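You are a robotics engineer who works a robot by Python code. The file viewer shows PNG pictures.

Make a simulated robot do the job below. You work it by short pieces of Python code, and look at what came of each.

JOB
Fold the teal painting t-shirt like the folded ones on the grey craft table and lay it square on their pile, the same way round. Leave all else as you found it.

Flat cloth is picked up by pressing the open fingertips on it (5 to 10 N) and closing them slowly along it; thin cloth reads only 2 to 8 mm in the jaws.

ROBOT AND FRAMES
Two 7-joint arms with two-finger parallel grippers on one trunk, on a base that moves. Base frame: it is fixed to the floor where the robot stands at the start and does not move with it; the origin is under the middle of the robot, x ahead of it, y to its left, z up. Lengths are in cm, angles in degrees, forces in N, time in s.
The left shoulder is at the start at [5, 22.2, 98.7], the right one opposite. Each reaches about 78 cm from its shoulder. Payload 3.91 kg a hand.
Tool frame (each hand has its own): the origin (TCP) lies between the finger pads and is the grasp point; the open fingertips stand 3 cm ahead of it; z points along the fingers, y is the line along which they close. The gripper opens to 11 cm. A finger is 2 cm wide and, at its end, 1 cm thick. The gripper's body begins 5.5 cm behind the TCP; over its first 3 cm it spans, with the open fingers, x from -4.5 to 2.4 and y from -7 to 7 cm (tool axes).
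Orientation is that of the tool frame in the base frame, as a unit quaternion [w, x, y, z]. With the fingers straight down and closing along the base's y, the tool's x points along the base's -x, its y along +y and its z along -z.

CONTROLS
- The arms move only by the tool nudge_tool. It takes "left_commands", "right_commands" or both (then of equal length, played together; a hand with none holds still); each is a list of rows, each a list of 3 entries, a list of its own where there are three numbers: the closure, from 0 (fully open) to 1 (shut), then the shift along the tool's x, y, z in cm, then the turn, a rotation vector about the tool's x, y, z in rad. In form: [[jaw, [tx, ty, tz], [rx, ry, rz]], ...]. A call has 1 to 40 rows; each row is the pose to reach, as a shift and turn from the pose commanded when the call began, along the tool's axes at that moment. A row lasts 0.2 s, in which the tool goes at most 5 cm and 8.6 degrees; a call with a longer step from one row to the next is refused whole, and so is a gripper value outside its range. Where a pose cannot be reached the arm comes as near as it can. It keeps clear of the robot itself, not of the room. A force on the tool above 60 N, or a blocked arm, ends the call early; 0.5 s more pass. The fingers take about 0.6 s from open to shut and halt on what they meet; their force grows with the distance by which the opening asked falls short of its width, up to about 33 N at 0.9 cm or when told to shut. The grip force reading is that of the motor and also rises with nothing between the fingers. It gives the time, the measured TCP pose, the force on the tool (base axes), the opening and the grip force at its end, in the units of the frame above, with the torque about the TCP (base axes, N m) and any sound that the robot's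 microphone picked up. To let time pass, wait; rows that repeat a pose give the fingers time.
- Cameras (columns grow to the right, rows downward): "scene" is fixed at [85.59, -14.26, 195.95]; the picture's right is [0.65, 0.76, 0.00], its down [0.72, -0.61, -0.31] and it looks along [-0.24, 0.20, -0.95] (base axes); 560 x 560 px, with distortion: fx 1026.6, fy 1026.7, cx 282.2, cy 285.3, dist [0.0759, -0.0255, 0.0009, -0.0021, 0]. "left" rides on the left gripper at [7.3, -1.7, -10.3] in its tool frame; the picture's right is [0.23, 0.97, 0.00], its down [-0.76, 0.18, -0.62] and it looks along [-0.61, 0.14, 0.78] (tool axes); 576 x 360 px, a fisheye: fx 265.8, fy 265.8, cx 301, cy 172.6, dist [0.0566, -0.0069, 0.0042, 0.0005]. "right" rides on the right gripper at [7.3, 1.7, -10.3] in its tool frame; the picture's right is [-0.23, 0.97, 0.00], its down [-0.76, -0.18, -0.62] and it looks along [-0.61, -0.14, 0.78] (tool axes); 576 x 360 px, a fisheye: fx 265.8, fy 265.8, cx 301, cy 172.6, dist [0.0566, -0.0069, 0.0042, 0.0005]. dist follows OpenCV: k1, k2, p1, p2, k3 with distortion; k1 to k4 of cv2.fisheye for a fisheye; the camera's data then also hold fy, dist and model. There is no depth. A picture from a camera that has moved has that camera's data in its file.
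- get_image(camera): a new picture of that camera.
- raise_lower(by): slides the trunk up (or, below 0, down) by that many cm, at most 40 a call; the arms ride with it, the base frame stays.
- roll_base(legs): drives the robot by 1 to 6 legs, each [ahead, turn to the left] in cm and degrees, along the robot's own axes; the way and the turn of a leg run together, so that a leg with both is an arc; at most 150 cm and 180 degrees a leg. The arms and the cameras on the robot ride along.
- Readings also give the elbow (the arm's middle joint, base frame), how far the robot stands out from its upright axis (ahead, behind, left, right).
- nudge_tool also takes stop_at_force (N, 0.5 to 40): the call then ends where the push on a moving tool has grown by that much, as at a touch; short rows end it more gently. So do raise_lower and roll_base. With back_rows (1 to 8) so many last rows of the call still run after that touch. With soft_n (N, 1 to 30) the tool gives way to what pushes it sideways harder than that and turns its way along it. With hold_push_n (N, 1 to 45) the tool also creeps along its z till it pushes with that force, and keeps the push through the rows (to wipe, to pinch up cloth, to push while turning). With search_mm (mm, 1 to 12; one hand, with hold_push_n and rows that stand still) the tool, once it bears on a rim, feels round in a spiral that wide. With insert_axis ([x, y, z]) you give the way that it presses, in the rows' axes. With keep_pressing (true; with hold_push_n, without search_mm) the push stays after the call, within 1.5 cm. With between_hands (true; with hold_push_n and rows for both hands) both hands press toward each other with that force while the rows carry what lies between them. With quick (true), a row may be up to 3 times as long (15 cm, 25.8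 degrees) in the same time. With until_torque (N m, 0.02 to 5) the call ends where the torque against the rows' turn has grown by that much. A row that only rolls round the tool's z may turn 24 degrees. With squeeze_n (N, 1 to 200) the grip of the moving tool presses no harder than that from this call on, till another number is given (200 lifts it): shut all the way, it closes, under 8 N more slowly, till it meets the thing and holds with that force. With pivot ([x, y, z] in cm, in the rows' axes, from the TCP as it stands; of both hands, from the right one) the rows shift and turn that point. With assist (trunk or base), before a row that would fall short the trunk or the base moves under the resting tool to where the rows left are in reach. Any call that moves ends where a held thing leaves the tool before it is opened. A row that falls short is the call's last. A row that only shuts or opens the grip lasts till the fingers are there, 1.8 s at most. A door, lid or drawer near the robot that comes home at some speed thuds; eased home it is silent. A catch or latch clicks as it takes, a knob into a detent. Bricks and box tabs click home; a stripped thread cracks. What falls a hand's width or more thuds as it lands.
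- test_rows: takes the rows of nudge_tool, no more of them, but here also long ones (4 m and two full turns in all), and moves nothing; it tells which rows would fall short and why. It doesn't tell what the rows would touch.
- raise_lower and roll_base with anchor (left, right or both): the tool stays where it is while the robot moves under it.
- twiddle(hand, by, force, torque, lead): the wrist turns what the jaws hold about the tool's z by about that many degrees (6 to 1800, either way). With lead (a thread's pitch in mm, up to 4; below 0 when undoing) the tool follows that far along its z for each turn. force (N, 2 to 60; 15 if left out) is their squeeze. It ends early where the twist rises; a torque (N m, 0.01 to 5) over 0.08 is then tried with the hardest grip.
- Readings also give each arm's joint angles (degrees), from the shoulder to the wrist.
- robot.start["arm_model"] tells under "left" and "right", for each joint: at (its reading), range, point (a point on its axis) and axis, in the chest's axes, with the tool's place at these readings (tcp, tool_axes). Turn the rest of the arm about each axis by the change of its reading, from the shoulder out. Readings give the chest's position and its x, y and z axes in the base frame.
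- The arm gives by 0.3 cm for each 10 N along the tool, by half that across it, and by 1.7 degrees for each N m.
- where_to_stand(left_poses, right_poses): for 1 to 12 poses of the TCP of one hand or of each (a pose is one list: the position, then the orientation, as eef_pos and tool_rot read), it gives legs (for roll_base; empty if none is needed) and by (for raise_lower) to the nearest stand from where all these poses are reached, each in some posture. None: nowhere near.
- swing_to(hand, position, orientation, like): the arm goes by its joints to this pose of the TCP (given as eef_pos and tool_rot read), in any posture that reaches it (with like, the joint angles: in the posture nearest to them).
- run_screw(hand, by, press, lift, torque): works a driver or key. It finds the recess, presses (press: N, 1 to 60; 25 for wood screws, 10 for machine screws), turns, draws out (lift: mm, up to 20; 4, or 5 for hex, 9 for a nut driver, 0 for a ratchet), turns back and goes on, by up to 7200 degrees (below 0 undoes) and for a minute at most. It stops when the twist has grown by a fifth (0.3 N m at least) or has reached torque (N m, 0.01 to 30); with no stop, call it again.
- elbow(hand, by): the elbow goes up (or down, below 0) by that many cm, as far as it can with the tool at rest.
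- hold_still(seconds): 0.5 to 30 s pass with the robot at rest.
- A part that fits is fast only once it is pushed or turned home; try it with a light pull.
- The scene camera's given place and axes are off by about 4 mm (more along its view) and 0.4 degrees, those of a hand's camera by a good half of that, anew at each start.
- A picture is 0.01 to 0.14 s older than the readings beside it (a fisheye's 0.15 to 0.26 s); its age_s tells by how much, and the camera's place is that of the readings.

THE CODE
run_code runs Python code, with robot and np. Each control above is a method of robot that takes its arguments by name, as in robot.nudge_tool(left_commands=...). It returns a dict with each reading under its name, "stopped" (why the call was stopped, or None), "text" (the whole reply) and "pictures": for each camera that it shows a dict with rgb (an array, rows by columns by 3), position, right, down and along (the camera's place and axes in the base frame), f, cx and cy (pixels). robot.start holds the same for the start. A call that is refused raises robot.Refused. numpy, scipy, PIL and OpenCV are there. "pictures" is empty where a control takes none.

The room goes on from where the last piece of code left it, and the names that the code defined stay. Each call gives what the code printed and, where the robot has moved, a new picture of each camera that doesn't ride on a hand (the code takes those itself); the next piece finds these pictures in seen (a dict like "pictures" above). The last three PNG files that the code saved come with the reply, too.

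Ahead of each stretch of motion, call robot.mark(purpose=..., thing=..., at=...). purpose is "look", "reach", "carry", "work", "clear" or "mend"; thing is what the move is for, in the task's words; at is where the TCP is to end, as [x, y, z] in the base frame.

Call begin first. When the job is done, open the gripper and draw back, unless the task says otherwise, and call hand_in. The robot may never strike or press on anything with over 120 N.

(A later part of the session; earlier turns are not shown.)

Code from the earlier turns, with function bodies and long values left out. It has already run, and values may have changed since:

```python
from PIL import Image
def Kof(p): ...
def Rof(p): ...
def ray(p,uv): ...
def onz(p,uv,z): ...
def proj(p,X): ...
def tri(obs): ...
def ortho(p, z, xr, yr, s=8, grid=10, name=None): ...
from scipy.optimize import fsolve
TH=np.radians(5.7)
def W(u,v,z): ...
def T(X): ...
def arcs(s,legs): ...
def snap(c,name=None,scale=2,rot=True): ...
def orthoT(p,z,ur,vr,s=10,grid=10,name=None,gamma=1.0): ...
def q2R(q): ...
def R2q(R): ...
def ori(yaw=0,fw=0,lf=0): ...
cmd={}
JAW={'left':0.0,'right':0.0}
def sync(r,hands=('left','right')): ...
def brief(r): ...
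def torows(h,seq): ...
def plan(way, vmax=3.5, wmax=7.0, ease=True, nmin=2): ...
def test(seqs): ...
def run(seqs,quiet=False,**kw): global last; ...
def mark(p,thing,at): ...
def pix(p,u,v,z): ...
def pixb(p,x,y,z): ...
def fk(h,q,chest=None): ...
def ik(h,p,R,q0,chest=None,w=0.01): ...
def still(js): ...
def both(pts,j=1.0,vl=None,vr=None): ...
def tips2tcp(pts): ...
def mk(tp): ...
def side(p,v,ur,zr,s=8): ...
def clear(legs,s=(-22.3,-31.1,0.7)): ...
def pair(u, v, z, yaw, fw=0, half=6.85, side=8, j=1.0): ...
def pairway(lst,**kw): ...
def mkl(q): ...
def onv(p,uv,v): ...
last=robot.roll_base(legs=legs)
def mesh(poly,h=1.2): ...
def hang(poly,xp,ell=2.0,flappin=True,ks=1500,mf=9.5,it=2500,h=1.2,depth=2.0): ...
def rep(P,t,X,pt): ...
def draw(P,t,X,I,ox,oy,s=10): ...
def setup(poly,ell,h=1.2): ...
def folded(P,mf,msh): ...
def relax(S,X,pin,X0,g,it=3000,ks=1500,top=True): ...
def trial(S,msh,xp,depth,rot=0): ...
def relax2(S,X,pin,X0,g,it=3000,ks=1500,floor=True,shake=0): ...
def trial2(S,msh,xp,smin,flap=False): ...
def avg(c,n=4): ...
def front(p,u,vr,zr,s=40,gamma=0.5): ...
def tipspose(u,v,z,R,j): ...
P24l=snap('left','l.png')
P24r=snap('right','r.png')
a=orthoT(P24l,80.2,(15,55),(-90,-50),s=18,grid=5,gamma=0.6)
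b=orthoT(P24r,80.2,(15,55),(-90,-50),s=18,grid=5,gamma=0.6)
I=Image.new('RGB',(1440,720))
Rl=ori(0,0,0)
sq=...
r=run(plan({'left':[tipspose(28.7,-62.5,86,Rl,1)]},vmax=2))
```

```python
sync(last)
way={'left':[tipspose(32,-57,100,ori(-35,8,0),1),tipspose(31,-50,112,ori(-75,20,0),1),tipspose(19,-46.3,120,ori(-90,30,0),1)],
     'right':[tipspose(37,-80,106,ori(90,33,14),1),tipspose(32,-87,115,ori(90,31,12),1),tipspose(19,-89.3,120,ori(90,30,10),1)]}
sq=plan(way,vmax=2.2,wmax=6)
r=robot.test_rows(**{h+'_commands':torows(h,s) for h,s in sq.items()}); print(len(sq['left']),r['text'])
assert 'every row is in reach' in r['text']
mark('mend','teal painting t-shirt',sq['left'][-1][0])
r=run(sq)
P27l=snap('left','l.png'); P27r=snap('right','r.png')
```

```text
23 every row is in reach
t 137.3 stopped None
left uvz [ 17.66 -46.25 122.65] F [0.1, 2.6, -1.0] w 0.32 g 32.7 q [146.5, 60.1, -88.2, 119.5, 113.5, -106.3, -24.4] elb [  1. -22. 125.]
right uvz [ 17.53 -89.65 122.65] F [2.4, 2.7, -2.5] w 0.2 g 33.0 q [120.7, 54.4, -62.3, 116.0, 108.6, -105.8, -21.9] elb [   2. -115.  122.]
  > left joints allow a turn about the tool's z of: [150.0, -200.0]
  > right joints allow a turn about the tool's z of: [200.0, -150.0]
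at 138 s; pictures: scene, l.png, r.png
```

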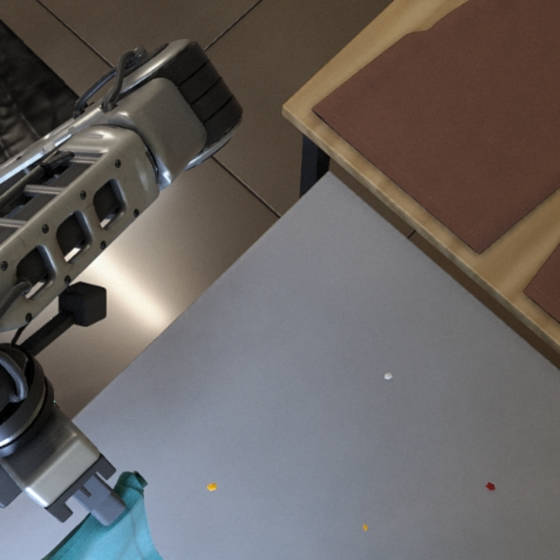

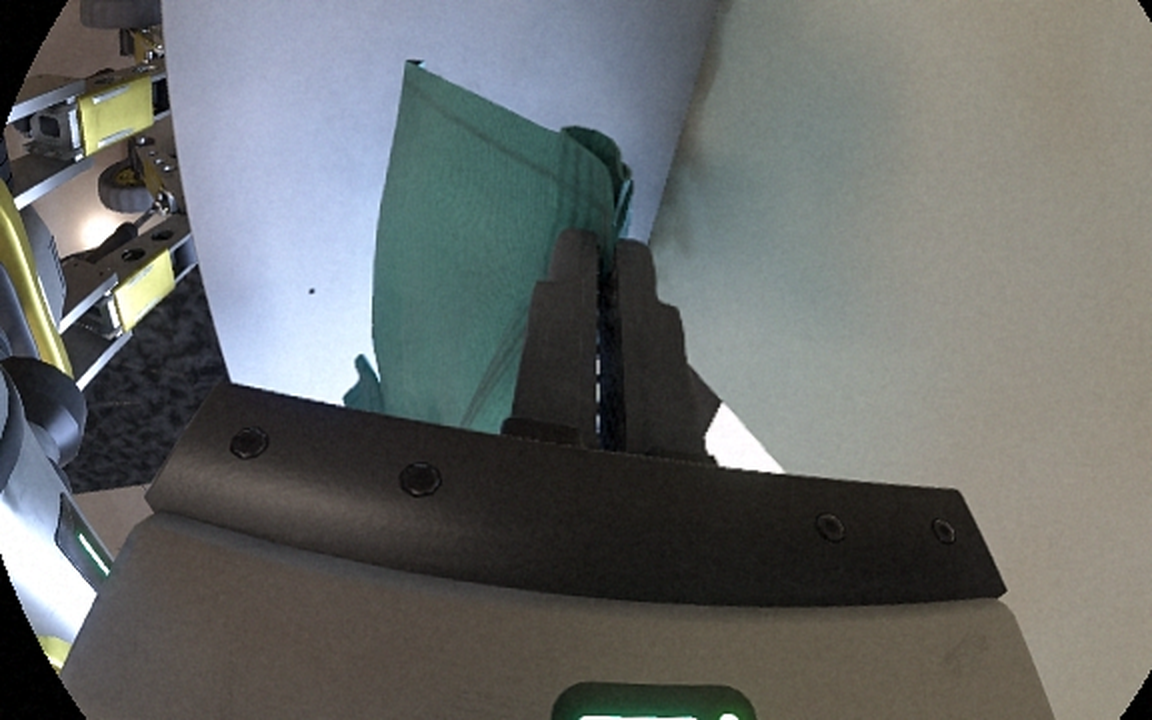

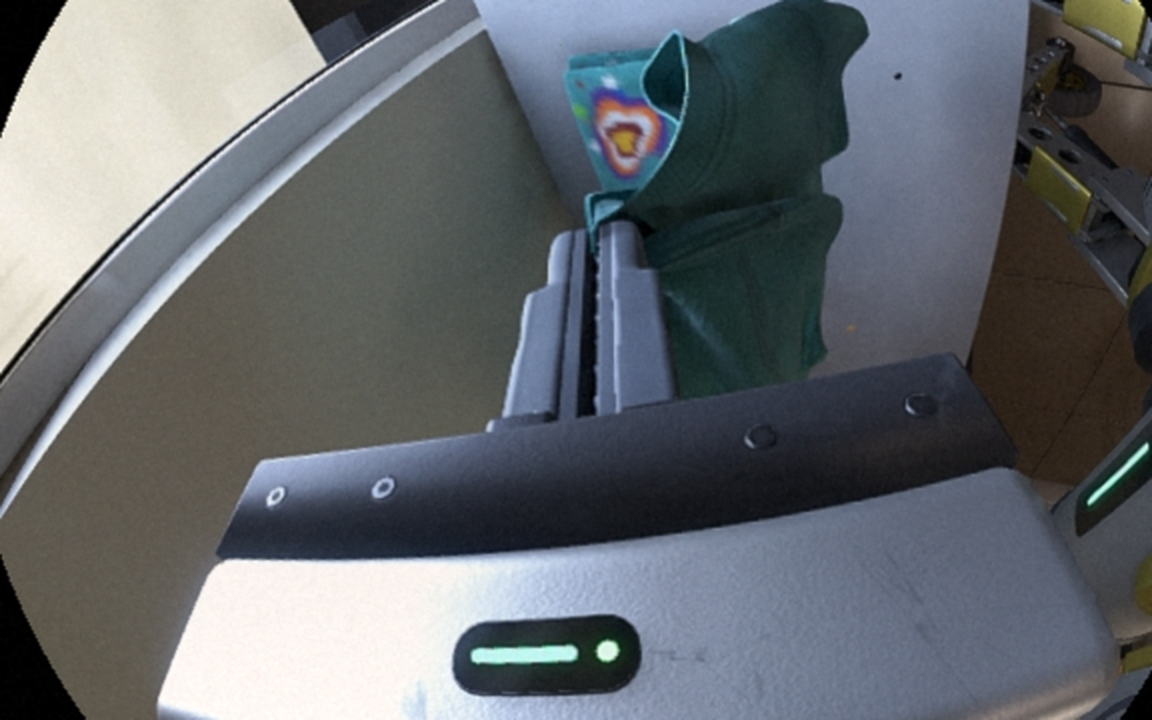

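```python
def basepose():
    cx=np.array(last['chest axes'][0]); return (*T(last['chest position'])[:2],np.degrees(np.arctan2(cx[1],cx[0])-TH))
s0=basepose(); print(s0,last['stands out'])
def mkl(q): return [[-q[0],28.],[0,42.],[q[1],0],[18.,-70-s0[2]]]
q=fsolve(lambda q:arcs(s0,mkl(q))[:2]-[-20.5,-39],[20,22]); legs=[[float(a),float(b)] for a,b in mkl(q)]
s=s0
for l in legs: print(l,clear([l],s)); s=arcs(s,[l])
```

```text
(np.float64(-15.778674033412791), np.float64(-67.9689336811113), np.float64(-3.803254167055404)) [37.0, 29.0, 53.0, 52.0]
[-30.827087167851133, 28.0] (array([ 3.3,  6.8, 51.2]), array([-45.8, -73.4,  24.2]))
[0.0, 42.0] (array([20. , 27.4, 67.4]), array([-45.8, -73.4,  66.2]))
[27.4120715104433, 0.0] (array([21.6, 16.4, 46.8]), array([-34.8, -48.3,  66.2]))
[18.0, -66.1967458329446] (array([12. , 11.5, 24.1]), array([-20.5, -39. ,   0. ]))
at 138 s; pictures: none, as the robot has not moved
```

```python
def mkl(q): return [[-q[0],25.],[0,63.],[q[1],0],[15.,-88-s0[2]]]
q=fsolve(lambda q:arcs(s0,mkl(q))[:2]-[-20.5,-39],[15,22]); legs=[[float(a),float(b)] for a,b in mkl(q)]
s=s0; ok=True
for l in legs:
    c=clear([l],s); print(l,c); s=arcs(s,[l]); ok&=c[0].min()>3
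assert ok and q[0]<21
mark('mend','teal painting t-shirt',W(13,-17,122))
last=robot.roll_base(legs=legs); sync(last); brief(last); print(basepose())
P28l=snap('left','l.png'); P28r=snap('right','r.png')
```

```text
[-17.49284859584615, 25.0] (array([ 3.3,  6.8, 51.2]), array([-32.9, -70.6,  21.2]))
[0.0, 63.0] (array([ 9.5, 14. , 58.5]), array([-32.9, -70.6,  84.2]))
[22.53311080411349, 0.0] (array([10. , 11.8, 44.9]), array([-30.7, -48.2,  84.2]))
[15.0, -84.1967458329446] (array([12. , 10.8, 24.1]), array([-20.5, -39. ,   0. ]))
t 147.9 stopped None
left uvz [ 12.19 -16.49 122.54] F [1.6, 1.1, -1.0] w 0.32 g 33.0 q [146.1, 60.3, -88.0, 119.6, 113.4, -106.2, -24.4] elb [ -5.   7. 125.]
right uvz [ 13.6  -59.88 122.57] F [-0.6, -0.8, -1.6] w 0.2 g 33.0 q [120.5, 54.4, -62.2, 116.0, 108.4, -105.9, -21.8] elb [ -1. -85. 122.]
(np.float64(-20.510390593798164), np.float64(-39.357513611632484), np.float64(-1.8180843601108143))
at 149 s; pictures: scene, l.png, r.png
```

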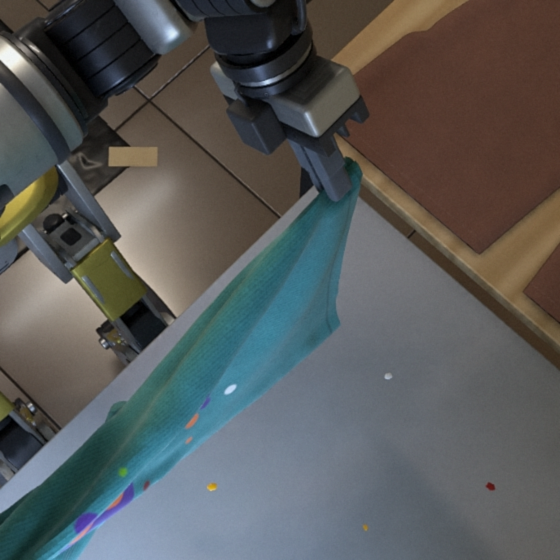

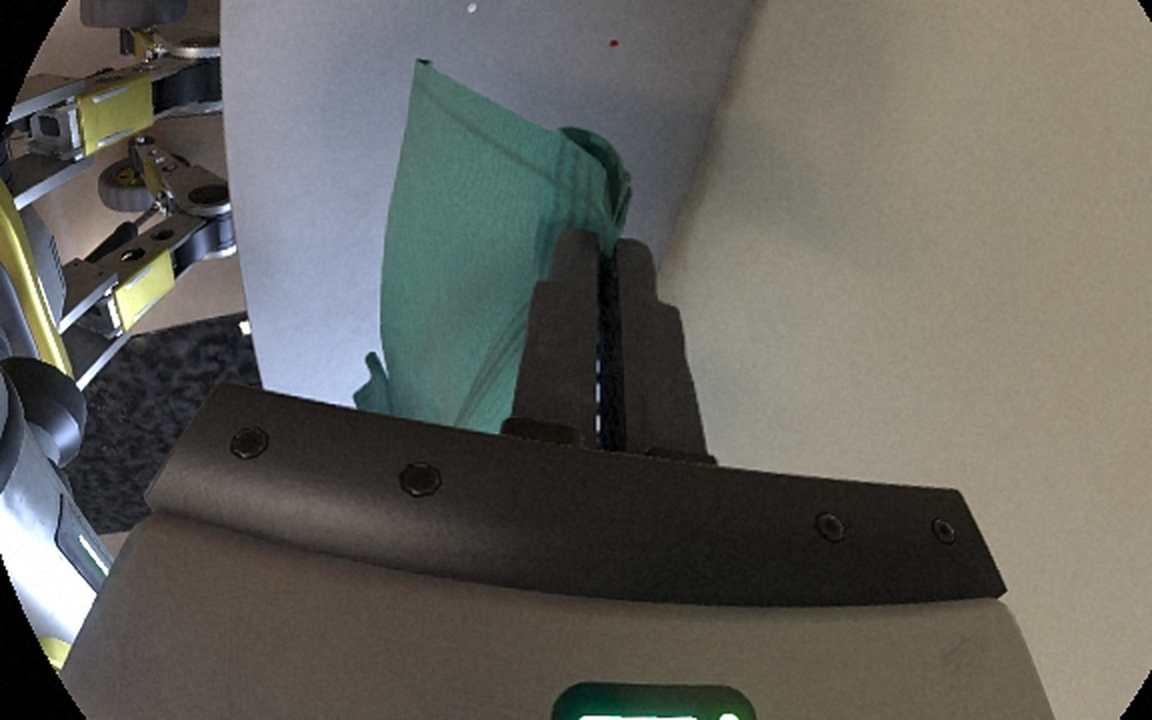

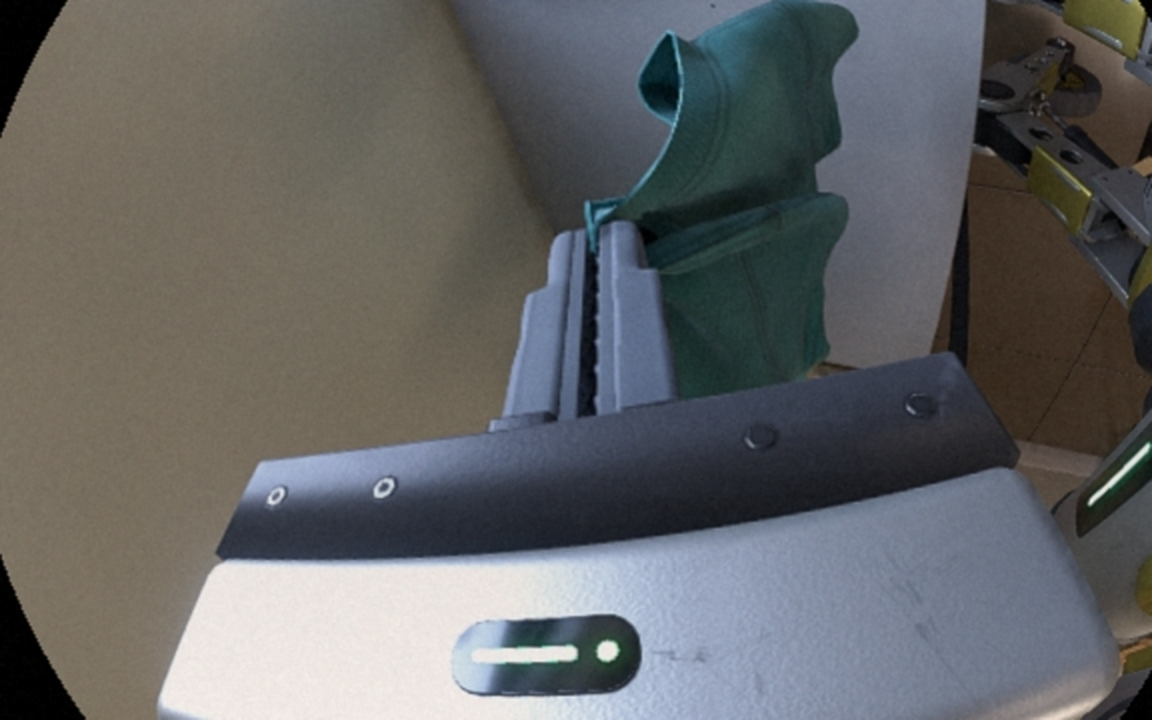

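```python
def L2(ul,zl,ur,zr,f,j=1,vl=-10.3,vr=-54.6):
    return tipspose(ul,vl,zl,ori(-90,f,0),j),tipspose(ur,vr,zr,ori(90,f,10),j)
ws=[L2(36,120,38,120,45,vr=-54.9),L2(47.5,117.5,51.5,117.5,52),L2(43,111.5,48,111.5,50),L2(25,95.5,31,95,40),L2(7,79.3,13,79,30)]
way={'left':[w[0] for w in ws],'right':[w[1] for w in ws]}
w1={h:way[h][:2] for h in way}
sq=plan(w1,vmax=3.0)
r=robot.test_rows(**{h+'_commands':torows(h,way[h]) for h in way}); print(r['text'])
assert 'every row is in reach' in r['text']
mark('mend','teal painting t-shirt',way['left'][-1][0])
r=run(sq,quiet=True); print(r['stopped'],r['left_ft_force'],r['right_ft_force'],r['left_gripper_width'],r['right_gripper_width'])
assert r['left_gripper_width']>0.1 and r['right_gripper_width']>0.1
r=run(plan({h:way[h][2:] for h in way},vmax=2.3))
P29l=snap('left','l.png'); P29r=snap('right','r.png')
```

```text
left hand would fall short: row 5 (row 5: joint 4 at its end (1 is at the shoulder); short by 15.5 cm and 6.0 degrees; the last pose is in reach with the trunk moved by 5.0 cm; with assist the robot looks for a place from which the rows are in reach)
Traceback (most recent call last):
  File "code62", line 9, in <module>
    assert 'every row is in reach' in r['text']
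           ^^^^^^^^^^^^^^^^^^^^^^^^^^^^^^^^^^^^
AssertionError
at 149 s; pictures: scene
```

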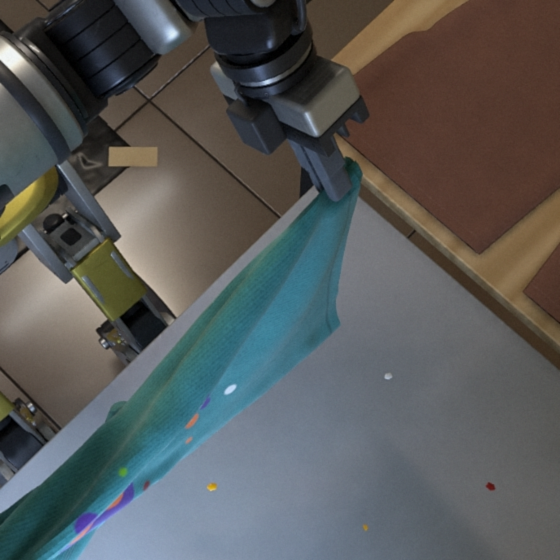

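```python
ws=[L2(36,120,38,120,45,vr=-54.9),L2(47.5,117.5,51.5,117.5,52),L2(43,111.5,48,111.5,50),L2(25,95.5,31,95,30),L2(7.5,79.0,13.5,79,2)]
way={'left':[w[0] for w in ws],'right':[w[1] for w in ws]}
sq=plan({h:way[h][:2] for h in way},vmax=3.0)
r=robot.test_rows(**{h+'_commands':torows(h,way[h]) for h in way}); print(r['text'])
assert 'every row is in reach' in r['text']
mark('mend','teal painting t-shirt',way['left'][-1][0])
r=run(sq,quiet=True); print(r['stopped'],r['left_ft_force'],r['right_ft_force'],r['left_gripper_width'],r['right_gripper_width'])
assert r['left_gripper_width']>0.1 and r['right_gripper_width']>0.1
r=run(plan({h:way[h][2:] for h in way},vmax=2.3))
P29l=snap('left','l.png'); P29r=snap('right','r.png')
```

```text
every row is in reach
None [0.7, 0.7, 0.4] [-3.7, 1.1, -2.1] 0.32 0.2
t 158.0 stopped None
left uvz [  7.4  -10.35  82.01] F [1.9, 0.4, -0.2] w 0.31 g 33.1 q [92.9, 84.1, -119.5, 137.8, 68.1, -71.1, -30.8] elb [ -9.  12. 110.]
right uvz [ 13.4  -55.11  82.  ] F [2.6, 2.8, 1.1] w 0.2 g 32.8 q [73.7, 52.5, -94.2, 124.2, 73.1, -71.7, -18.3] elb [  2. -85. 106.]
  > left joints allow a turn about the tool's z of: [140.0, -200.0]
  > right joints allow a turn about the tool's z of: [190.0, -150.0]
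at 158 s; pictures: scene, l.png, r.png
```

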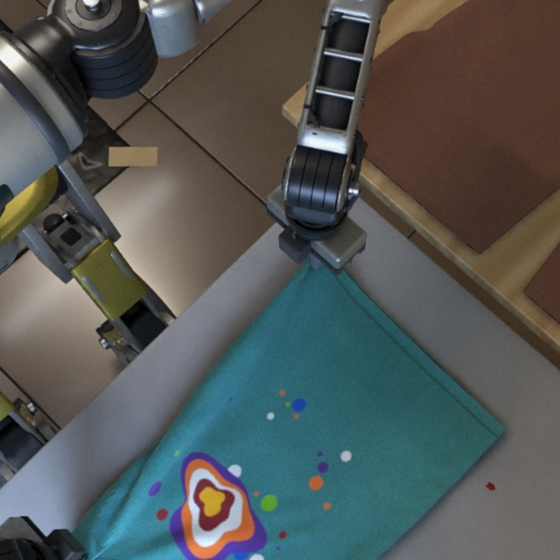

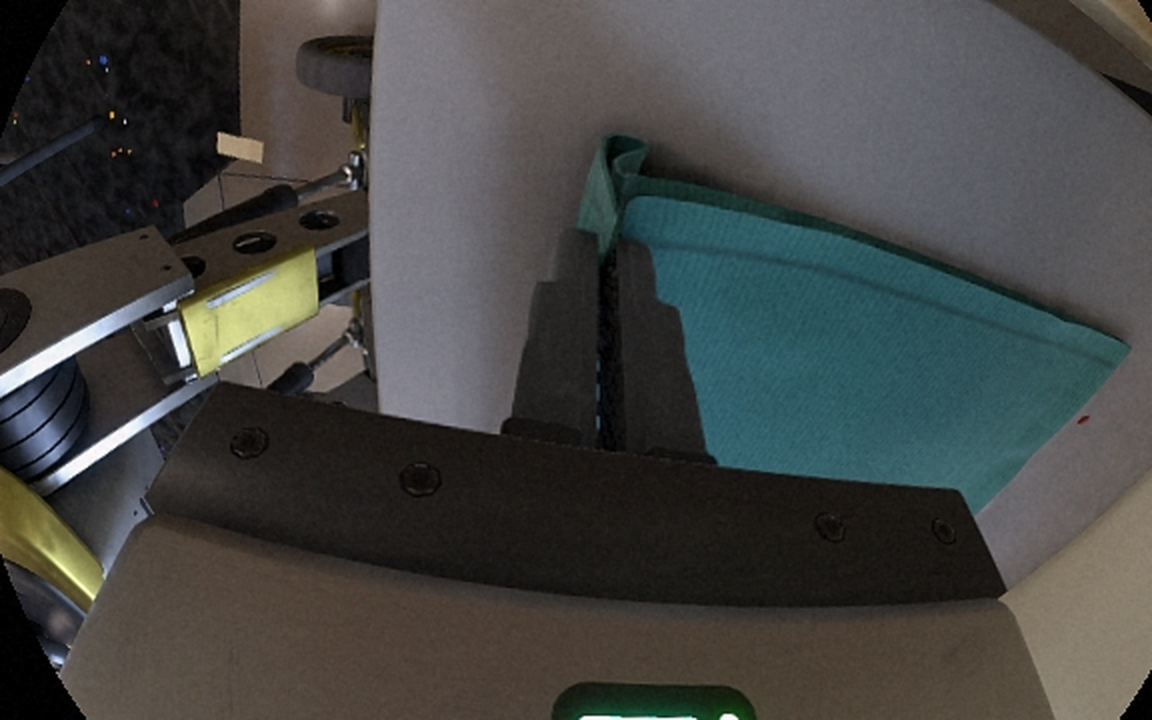

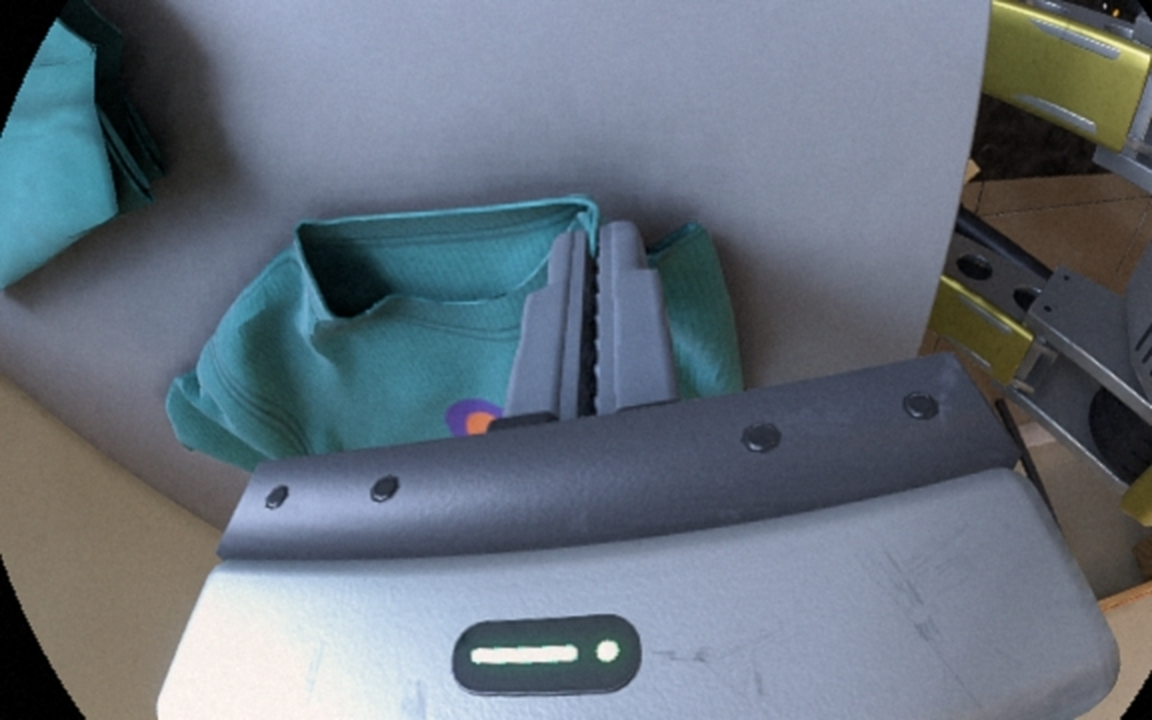

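```python
s1={h:[(cmd[h][0],cmd[h][1],0.6)] for h in ('left','right')}; JAW['left']=JAW['right']=0.6
way={'left':[tipspose(8,-10.3,85,ori(-90,-3),0.55),tipspose(27,-11,92,ori(-90),0.5)],'right':[tipspose(14,-54.6,85,ori(90,0,6),0.55),tipspose(27,-54,94,ori(90),0.5)]}
sq=plan(way,vmax=3.2); sq={h:s1[h]+sq[h] for h in sq}
r=robot.test_rows(**{h+'_commands':torows(h,s) for h,s in sq.items()}); print(r['text'])
assert 'every row is in reach' in r['text']
mark('mend','teal painting t-shirt',sq['left'][-1][0])
r=run(sq)
P30l=snap('left'); P30r=snap('right','r.png'); P30s=snap('scene')
orthoT(P30s,76.5,(0,50),(-65,0),s=14,grid=5,name='o.png')
a=orthoT(P30l,76.5,(0,50),(-30,0),s=16,grid=5,gamma=0.7); b=orthoT(P30r,76.5,(0,50),(-65,-25),s=16,grid=5,gamma=0.7)
I=Image.new('RGB',(1120,800)); I.paste(a,(0,0)); I.paste(b,(480,0)); I.save('o2.png')
```

```text
every row is in reach
t 161.4 stopped None
left uvz [ 27.04 -11.04  95.01] F [-0.8, 0.2, -0.5] w 5.58 g 0.0 q [107.7, 55.6, -108.8, 95.1, 99.7, -85.3, -50.7] elb [  4.   6. 116.]
right uvz [ 26.98 -54.01  97.06] F [2.8, 1.3, 1.1] w 5.3 g 0.0 q [93.4, 32.3, -85.6, 90.2, 93.1, -96.0, -33.7] elb [  9. -77. 113.]
  > left joints allow a turn about the tool's z of: [120.0, -220.0]
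  > right joints allow a turn about the tool's z of: [200.0, -130.0]
at 161 s; pictures: scene, r.png, o.png, o2.png
```

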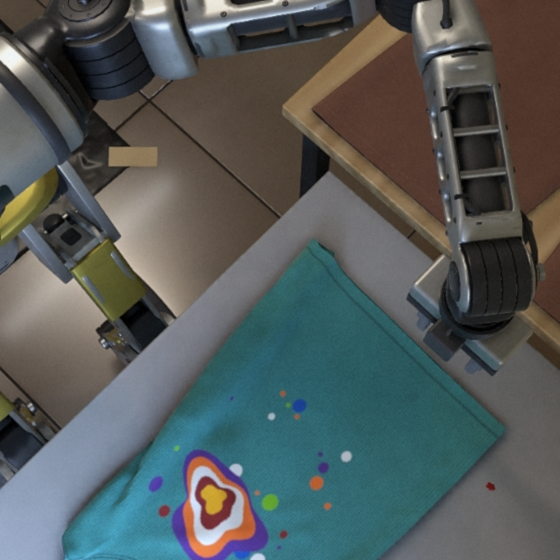

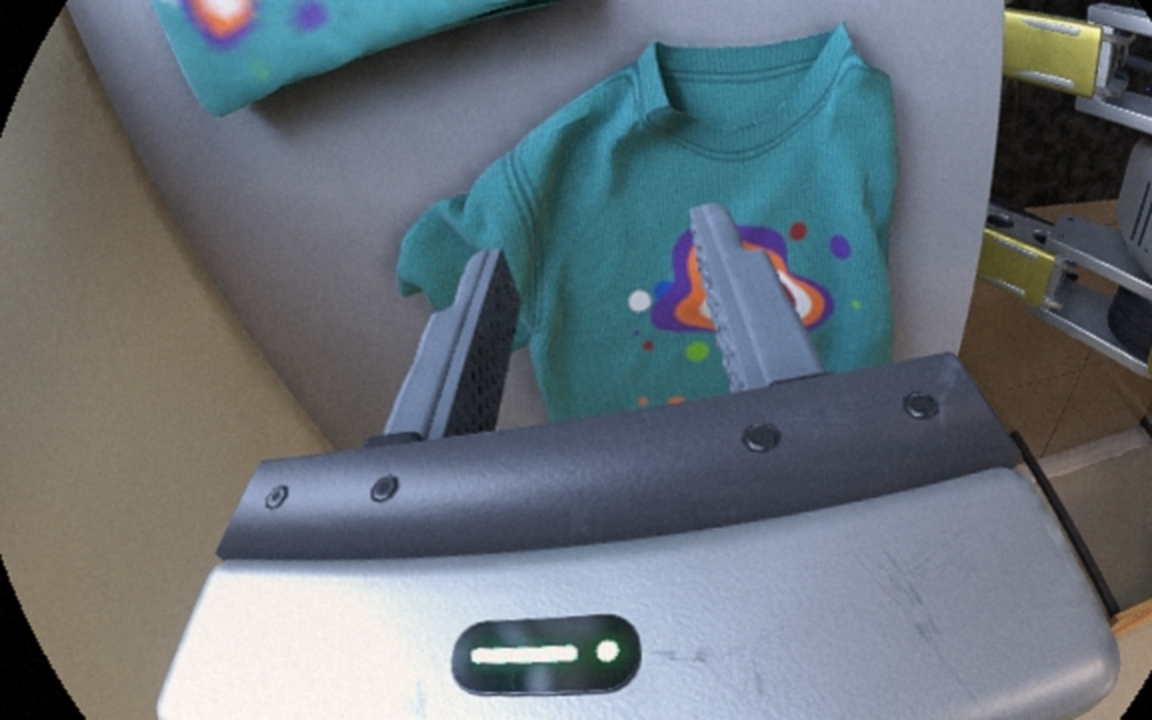

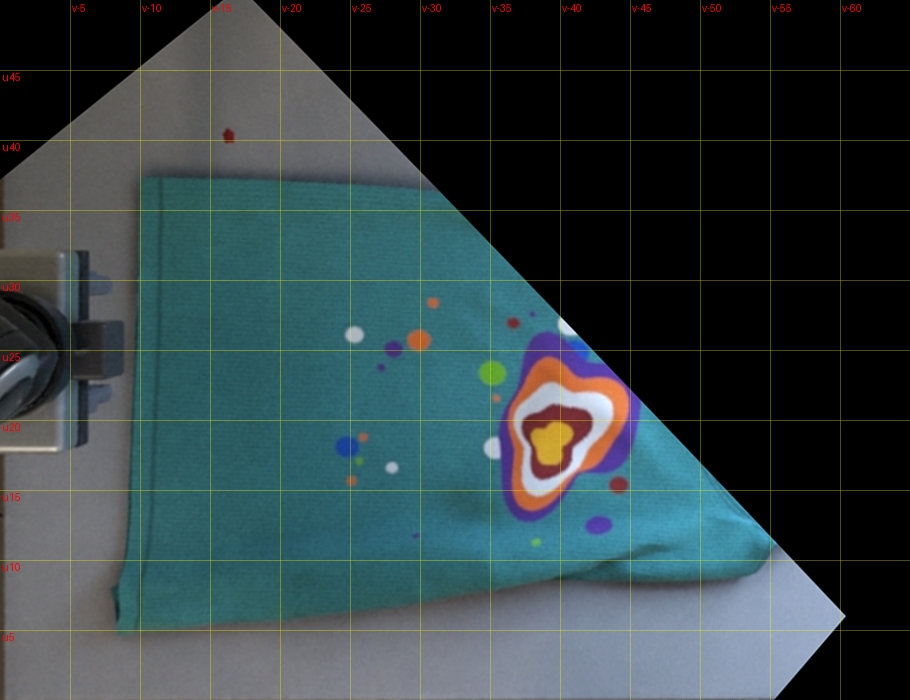

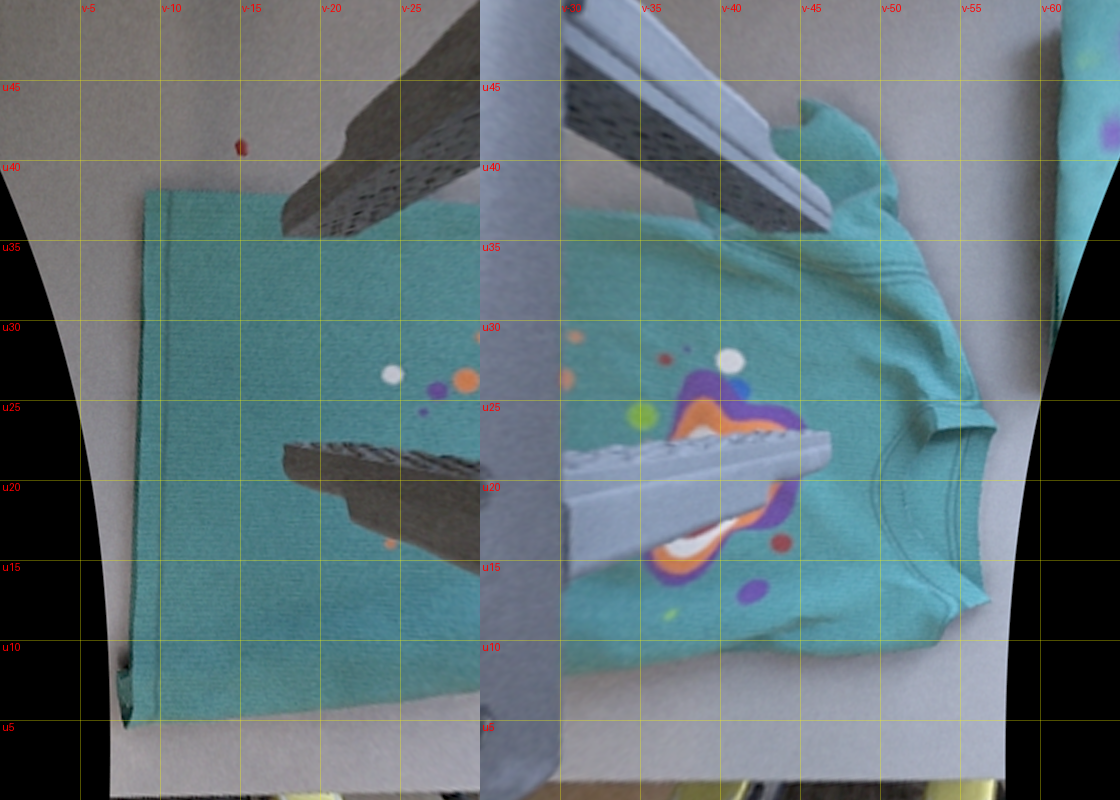

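```python
A=(29.6,-10.7); B=(27.6,-53.0)
way={'left':[tipspose(*A,82,ori(-90),0.5),tipspose(*A,77.0,ori(-90),0.5)],'right':[tipspose(*B,82,ori(90),0.5),tipspose(*B,77.0,ori(90),0.5)]}
mark('mend','teal painting t-shirt',way['left'][-1][0])
r=run(plan(way,vmax=3),quiet=True); print(r['stopped'])
P31l=snap('left','l.png'); P31r=snap('right','r.png')
r=run(still([0.5]*13),hold_push_n=8,keep_pressing=True)
```

```text
None
t 166.3 stopped None
left uvz [ 29.66 -10.75  79.23] F [-1.3, 2.1, 9.3] w 5.47 g 0.3 q [88.1, 48.0, -112.5, 81.9, 92.1, -66.1, -54.5] elb [  7.   3. 110.]
right uvz [ 27.63 -53.01  79.24] F [3.4, 0.0, 6.9] w 5.3 g 0.1 q [76.6, 28.0, -94.9, 82.7, 79.6, -77.3, -35.6] elb [ 10. -75. 105.]
  > left joints allow a turn about the tool's z of: [110.0, -220.0]
  > right joints allow a turn about the tool's z of: [210.0, -130.0]
at 166 s; pictures: scene, l.png, r.png
```

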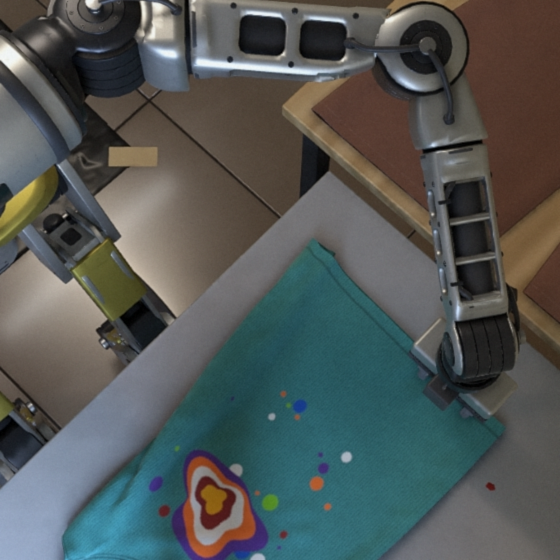

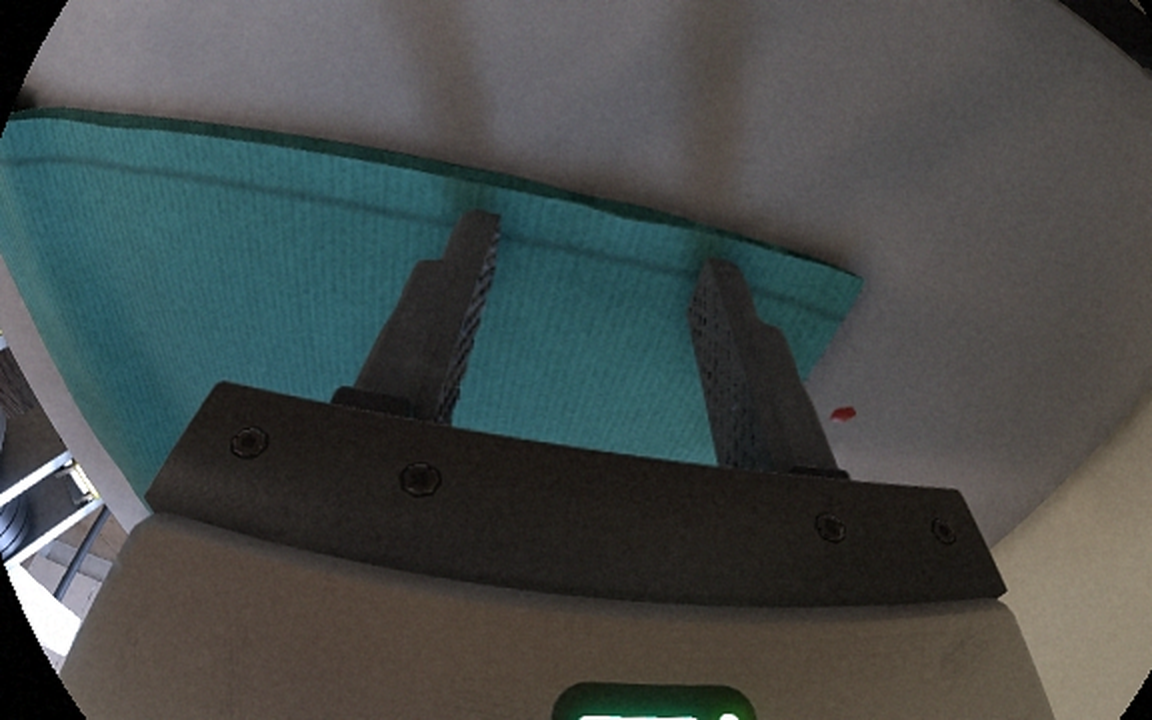

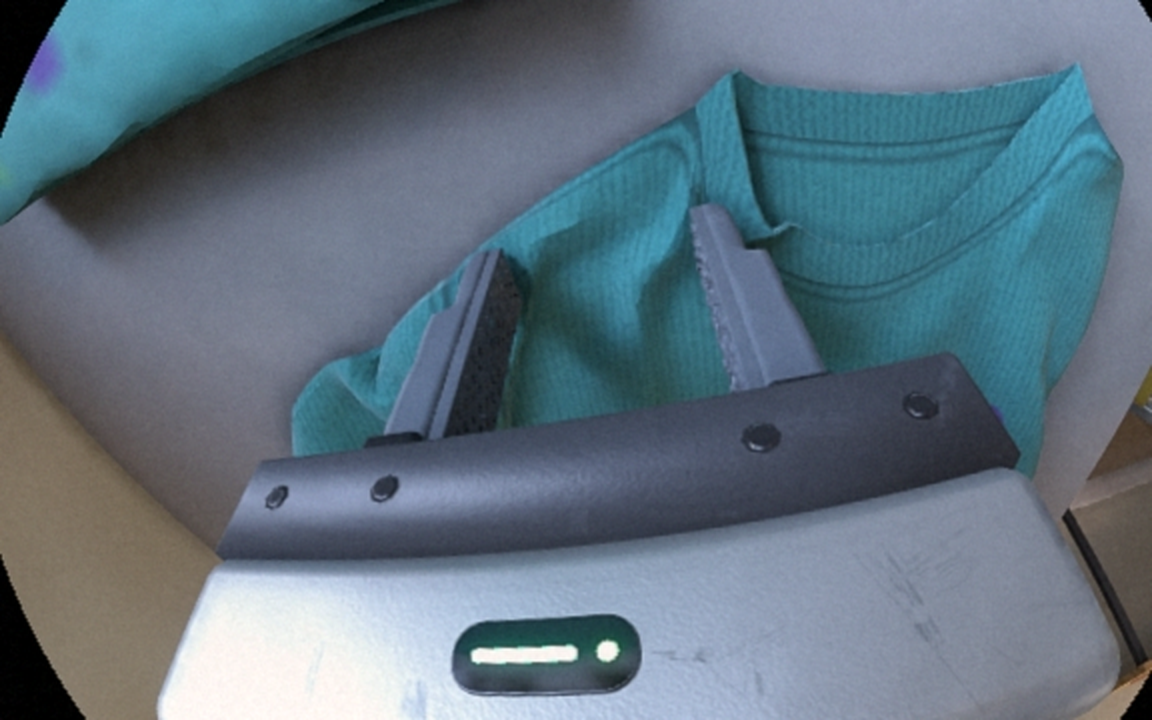

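```python
r=run(still([0.59,0.68,0.77,0.85,1.0]),hold_push_n=8)
assert min(r['left_gripper_width'],r['right_gripper_width'])>0.15
sync(last)
def L3(u,z,f,j=1,vl=-12.0,vr=-55.2,du=0): return tipspose(u,vl,z,ori(-90,f),j),tipspose(u+du,vr,z,ori(90,f),j)
def wy(ws): return {'left':[w[0] for w in ws],'right':[w[1] for w in ws]}
r=run(plan(wy([L3(29.3,79,0,vl=-10.7,vr=-53.2,du=-1.8),L3(28,92,5,vl=-11,vr=-54.1,du=-0.8)]),vmax=2.2))
P32l=snap('left','l.png'); P32r=snap('right','r.png')
```

```text
t 173.2 stopped None
left uvz [ 29.65 -10.82  79.24] F [0.0, 2.0, 6.2] w 0.59 g 3.8 q [87.9, 48.2, -112.2, 82.3, 91.6, -66.0, -54.3] elb [  7.   3. 110.]
right uvz [ 27.64 -52.93  79.24] F [0.7, 0.9, 8.6] w 0.44 g 27.0 q [76.6, 27.7, -94.9, 82.5, 79.4, -77.6, -35.4] elb [ 10. -75. 105.]
  > left joints allow a turn about the tool's z of: [110.0, -220.0]
  > right joints allow a turn about the tool's z of: [210.0, -130.0]
t 175.7 stopped None
left uvz [ 27.78 -10.87  94.64] F [0.2, 0.1, -1.4] w 0.34 g 33.2 q [105.6, 57.5, -106.3, 97.4, 94.9, -82.5, -49.3] elb [  3.   6. 115.]
right uvz [ 26.91 -54.22  94.53] F [1.9, 2.2, -2.5] w 0.44 g 26.6 q [91.1, 34.9, -87.1, 95.6, 87.3, -90.7, -31.2] elb [  9. -78. 112.]
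  > left joints allow a turn about the tool's z of: [120.0, -220.0]
  > right joints allow a turn about the tool's z of: [200.0, -140.0]
at 177 s; pictures: scene, l.png, r.png
```

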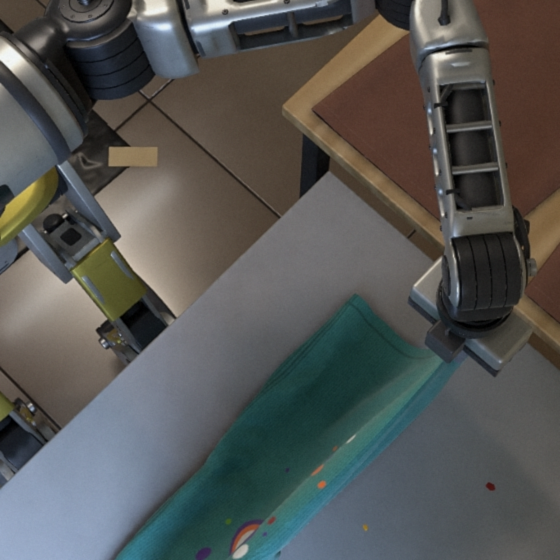

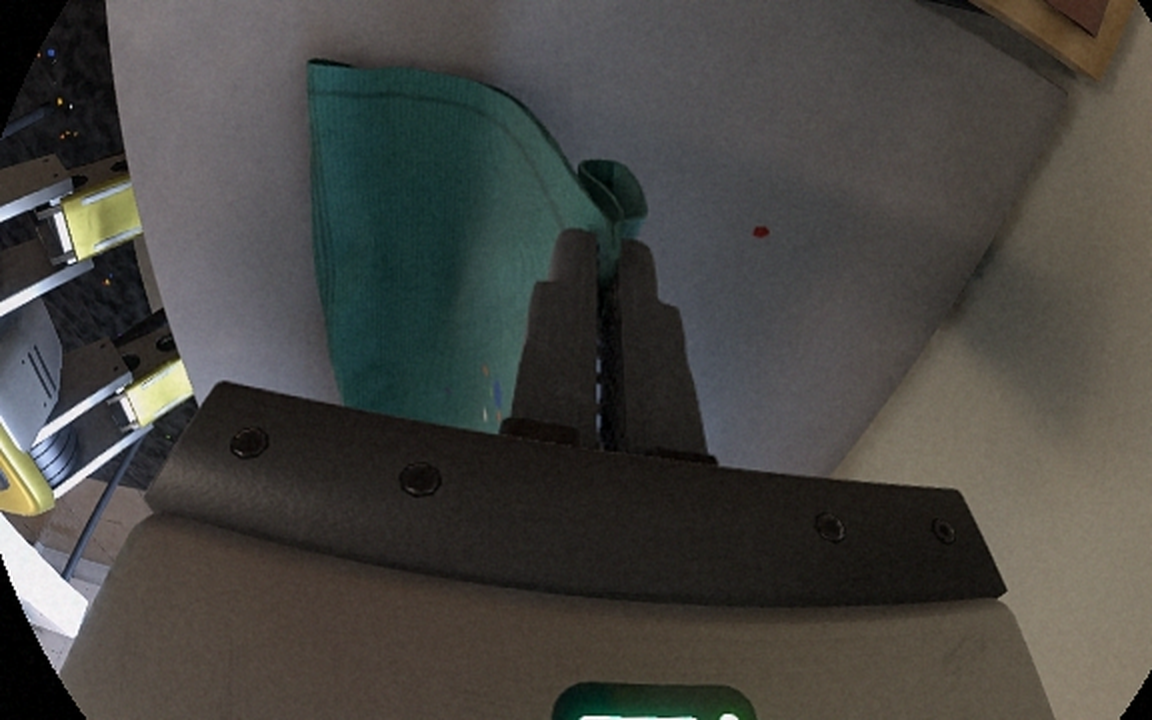

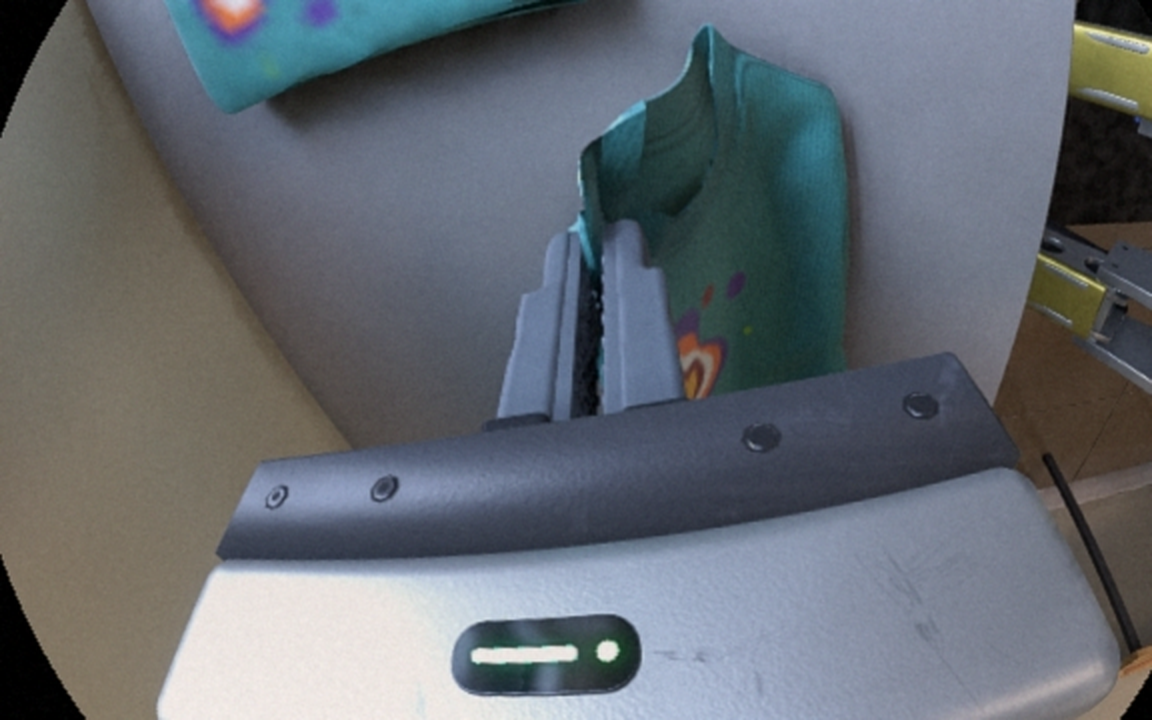

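```python
sync(last)
VA,VB=-11.7,-55.1
def L3(u,z,f,j=1,du=0): return tipspose(u,VA,z,ori(-90,f),j),tipspose(u+du,VB,z,ori(90,f),j)
ws=[L3(29,108,20),L3(36,115.5,35),L3(51,115.5,50)]
rest=[L3(47,111.5,48),L3(29,95,35),L3(12.3,78.2,20)]
w=wy(ws+rest); r=robot.test_rows(**{h+'_commands':torows(h,w[h]) for h in w}); print(r['text'])
mark('mend','teal painting t-shirt',rest[-1][0][0])
r=run(plan(wy(ws),vmax=2.4))
P33l=snap('left','l.png'); P33r=snap('right','r.png')
```

```text
every row is in reach
t 181.1 stopped None
left uvz [ 48.71 -11.7  117.32] F [-0.4, 1.2, -0.5] w 0.34 g 33.1 q [113.4, 37.3, -95.4, 60.2, 80.0, -61.8, -62.0] elb [  9.  -2. 121.]
right uvz [ 48.63 -55.08 117.49] F [-1.7, 0.4, -1.8] w 0.42 g 26.6 q [106.3, 17.4, -81.1, 53.9, 65.3, -69.3, -53.2] elb [ 11. -70. 120.]
  > left joints allow a turn about the tool's z of: [110.0, -230.0]
  > right joints allow a turn about the tool's z of: [270.0, -120.0]
at 182 s; pictures: scene, l.png, r.png
```

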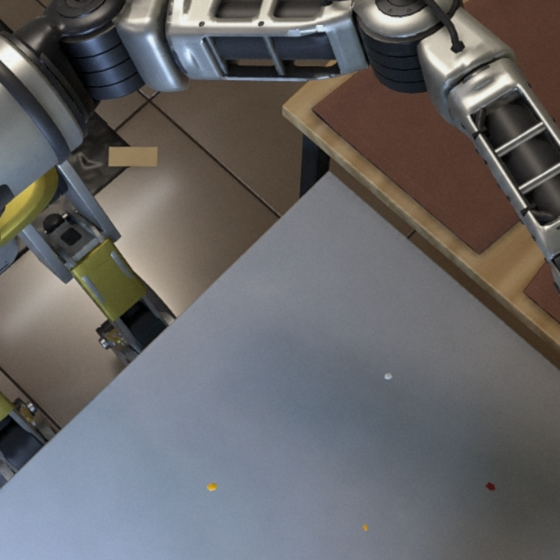

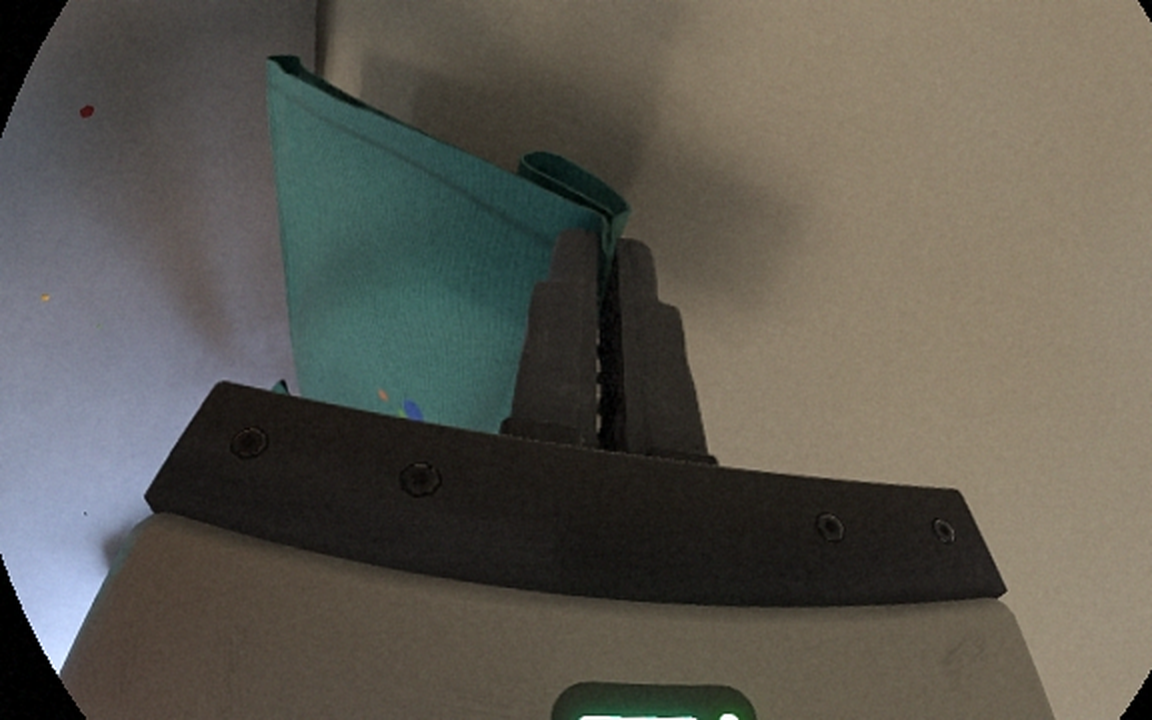

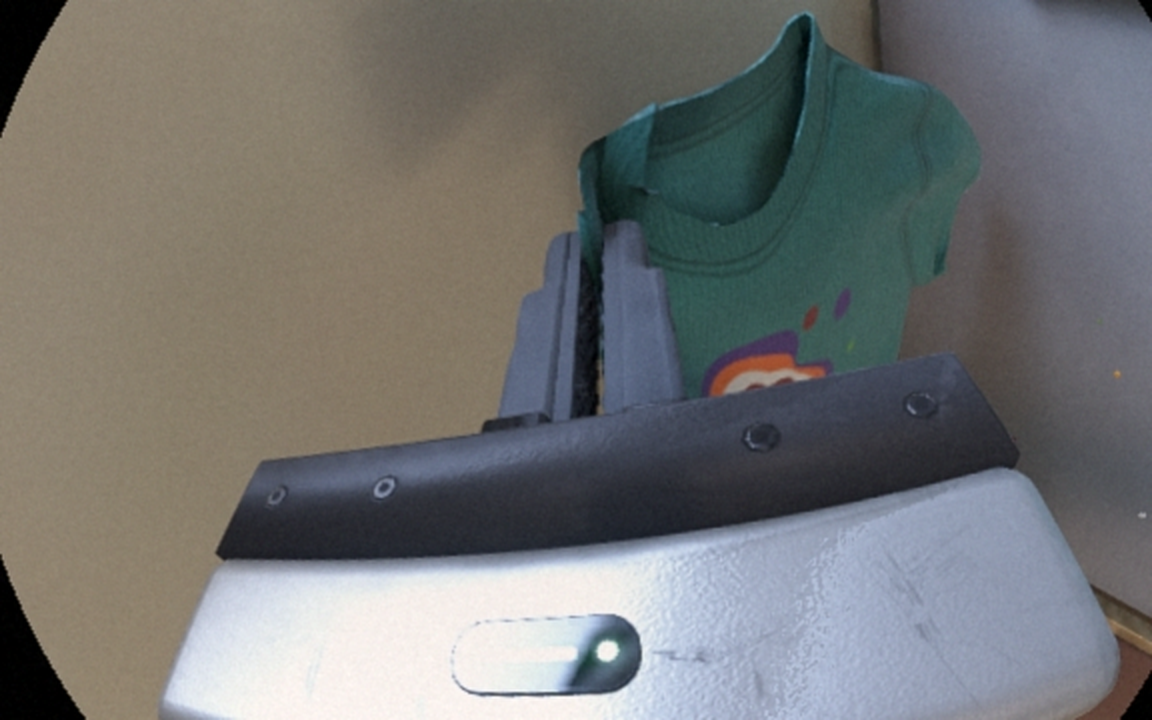

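```python
rest=[L3(47.5,112.3,48),L3(28.5,96,35),L3(12.3,78.2,20)]
r=run(plan(wy(rest),vmax=2.0))
P34l=snap('left','l.png'); P34r=snap('right','r.png'); P34s=snap('scene')
orthoT(P34s,76.7,(0,50),(-65,0),s=14,grid=5,name='o.png')
```

```text
t 189.9 stopped None
left uvz [ 11.25 -11.82  80.95] F [-1.5, 3.1, 0.9] w 0.34 g 32.8 q [88.4, 81.5, -122.2, 140.0, 42.2, -62.2, -15.9] elb [ -8.  12. 110.]
right uvz [ 11.33 -55.1   80.96] F [2.2, -1.3, 0.8] w 0.42 g 26.0 q [73.5, 48.4, -104.9, 136.9, 41.7, -81.0, 4.0] elb [  3. -83. 105.]
  > left joints allow a turn about the tool's z of: [160.0, -190.0]
  > right joints allow a turn about the tool's z of: [250.0, -200.0]
at 190 s; pictures: scene, l.png, r.png, o.png
```

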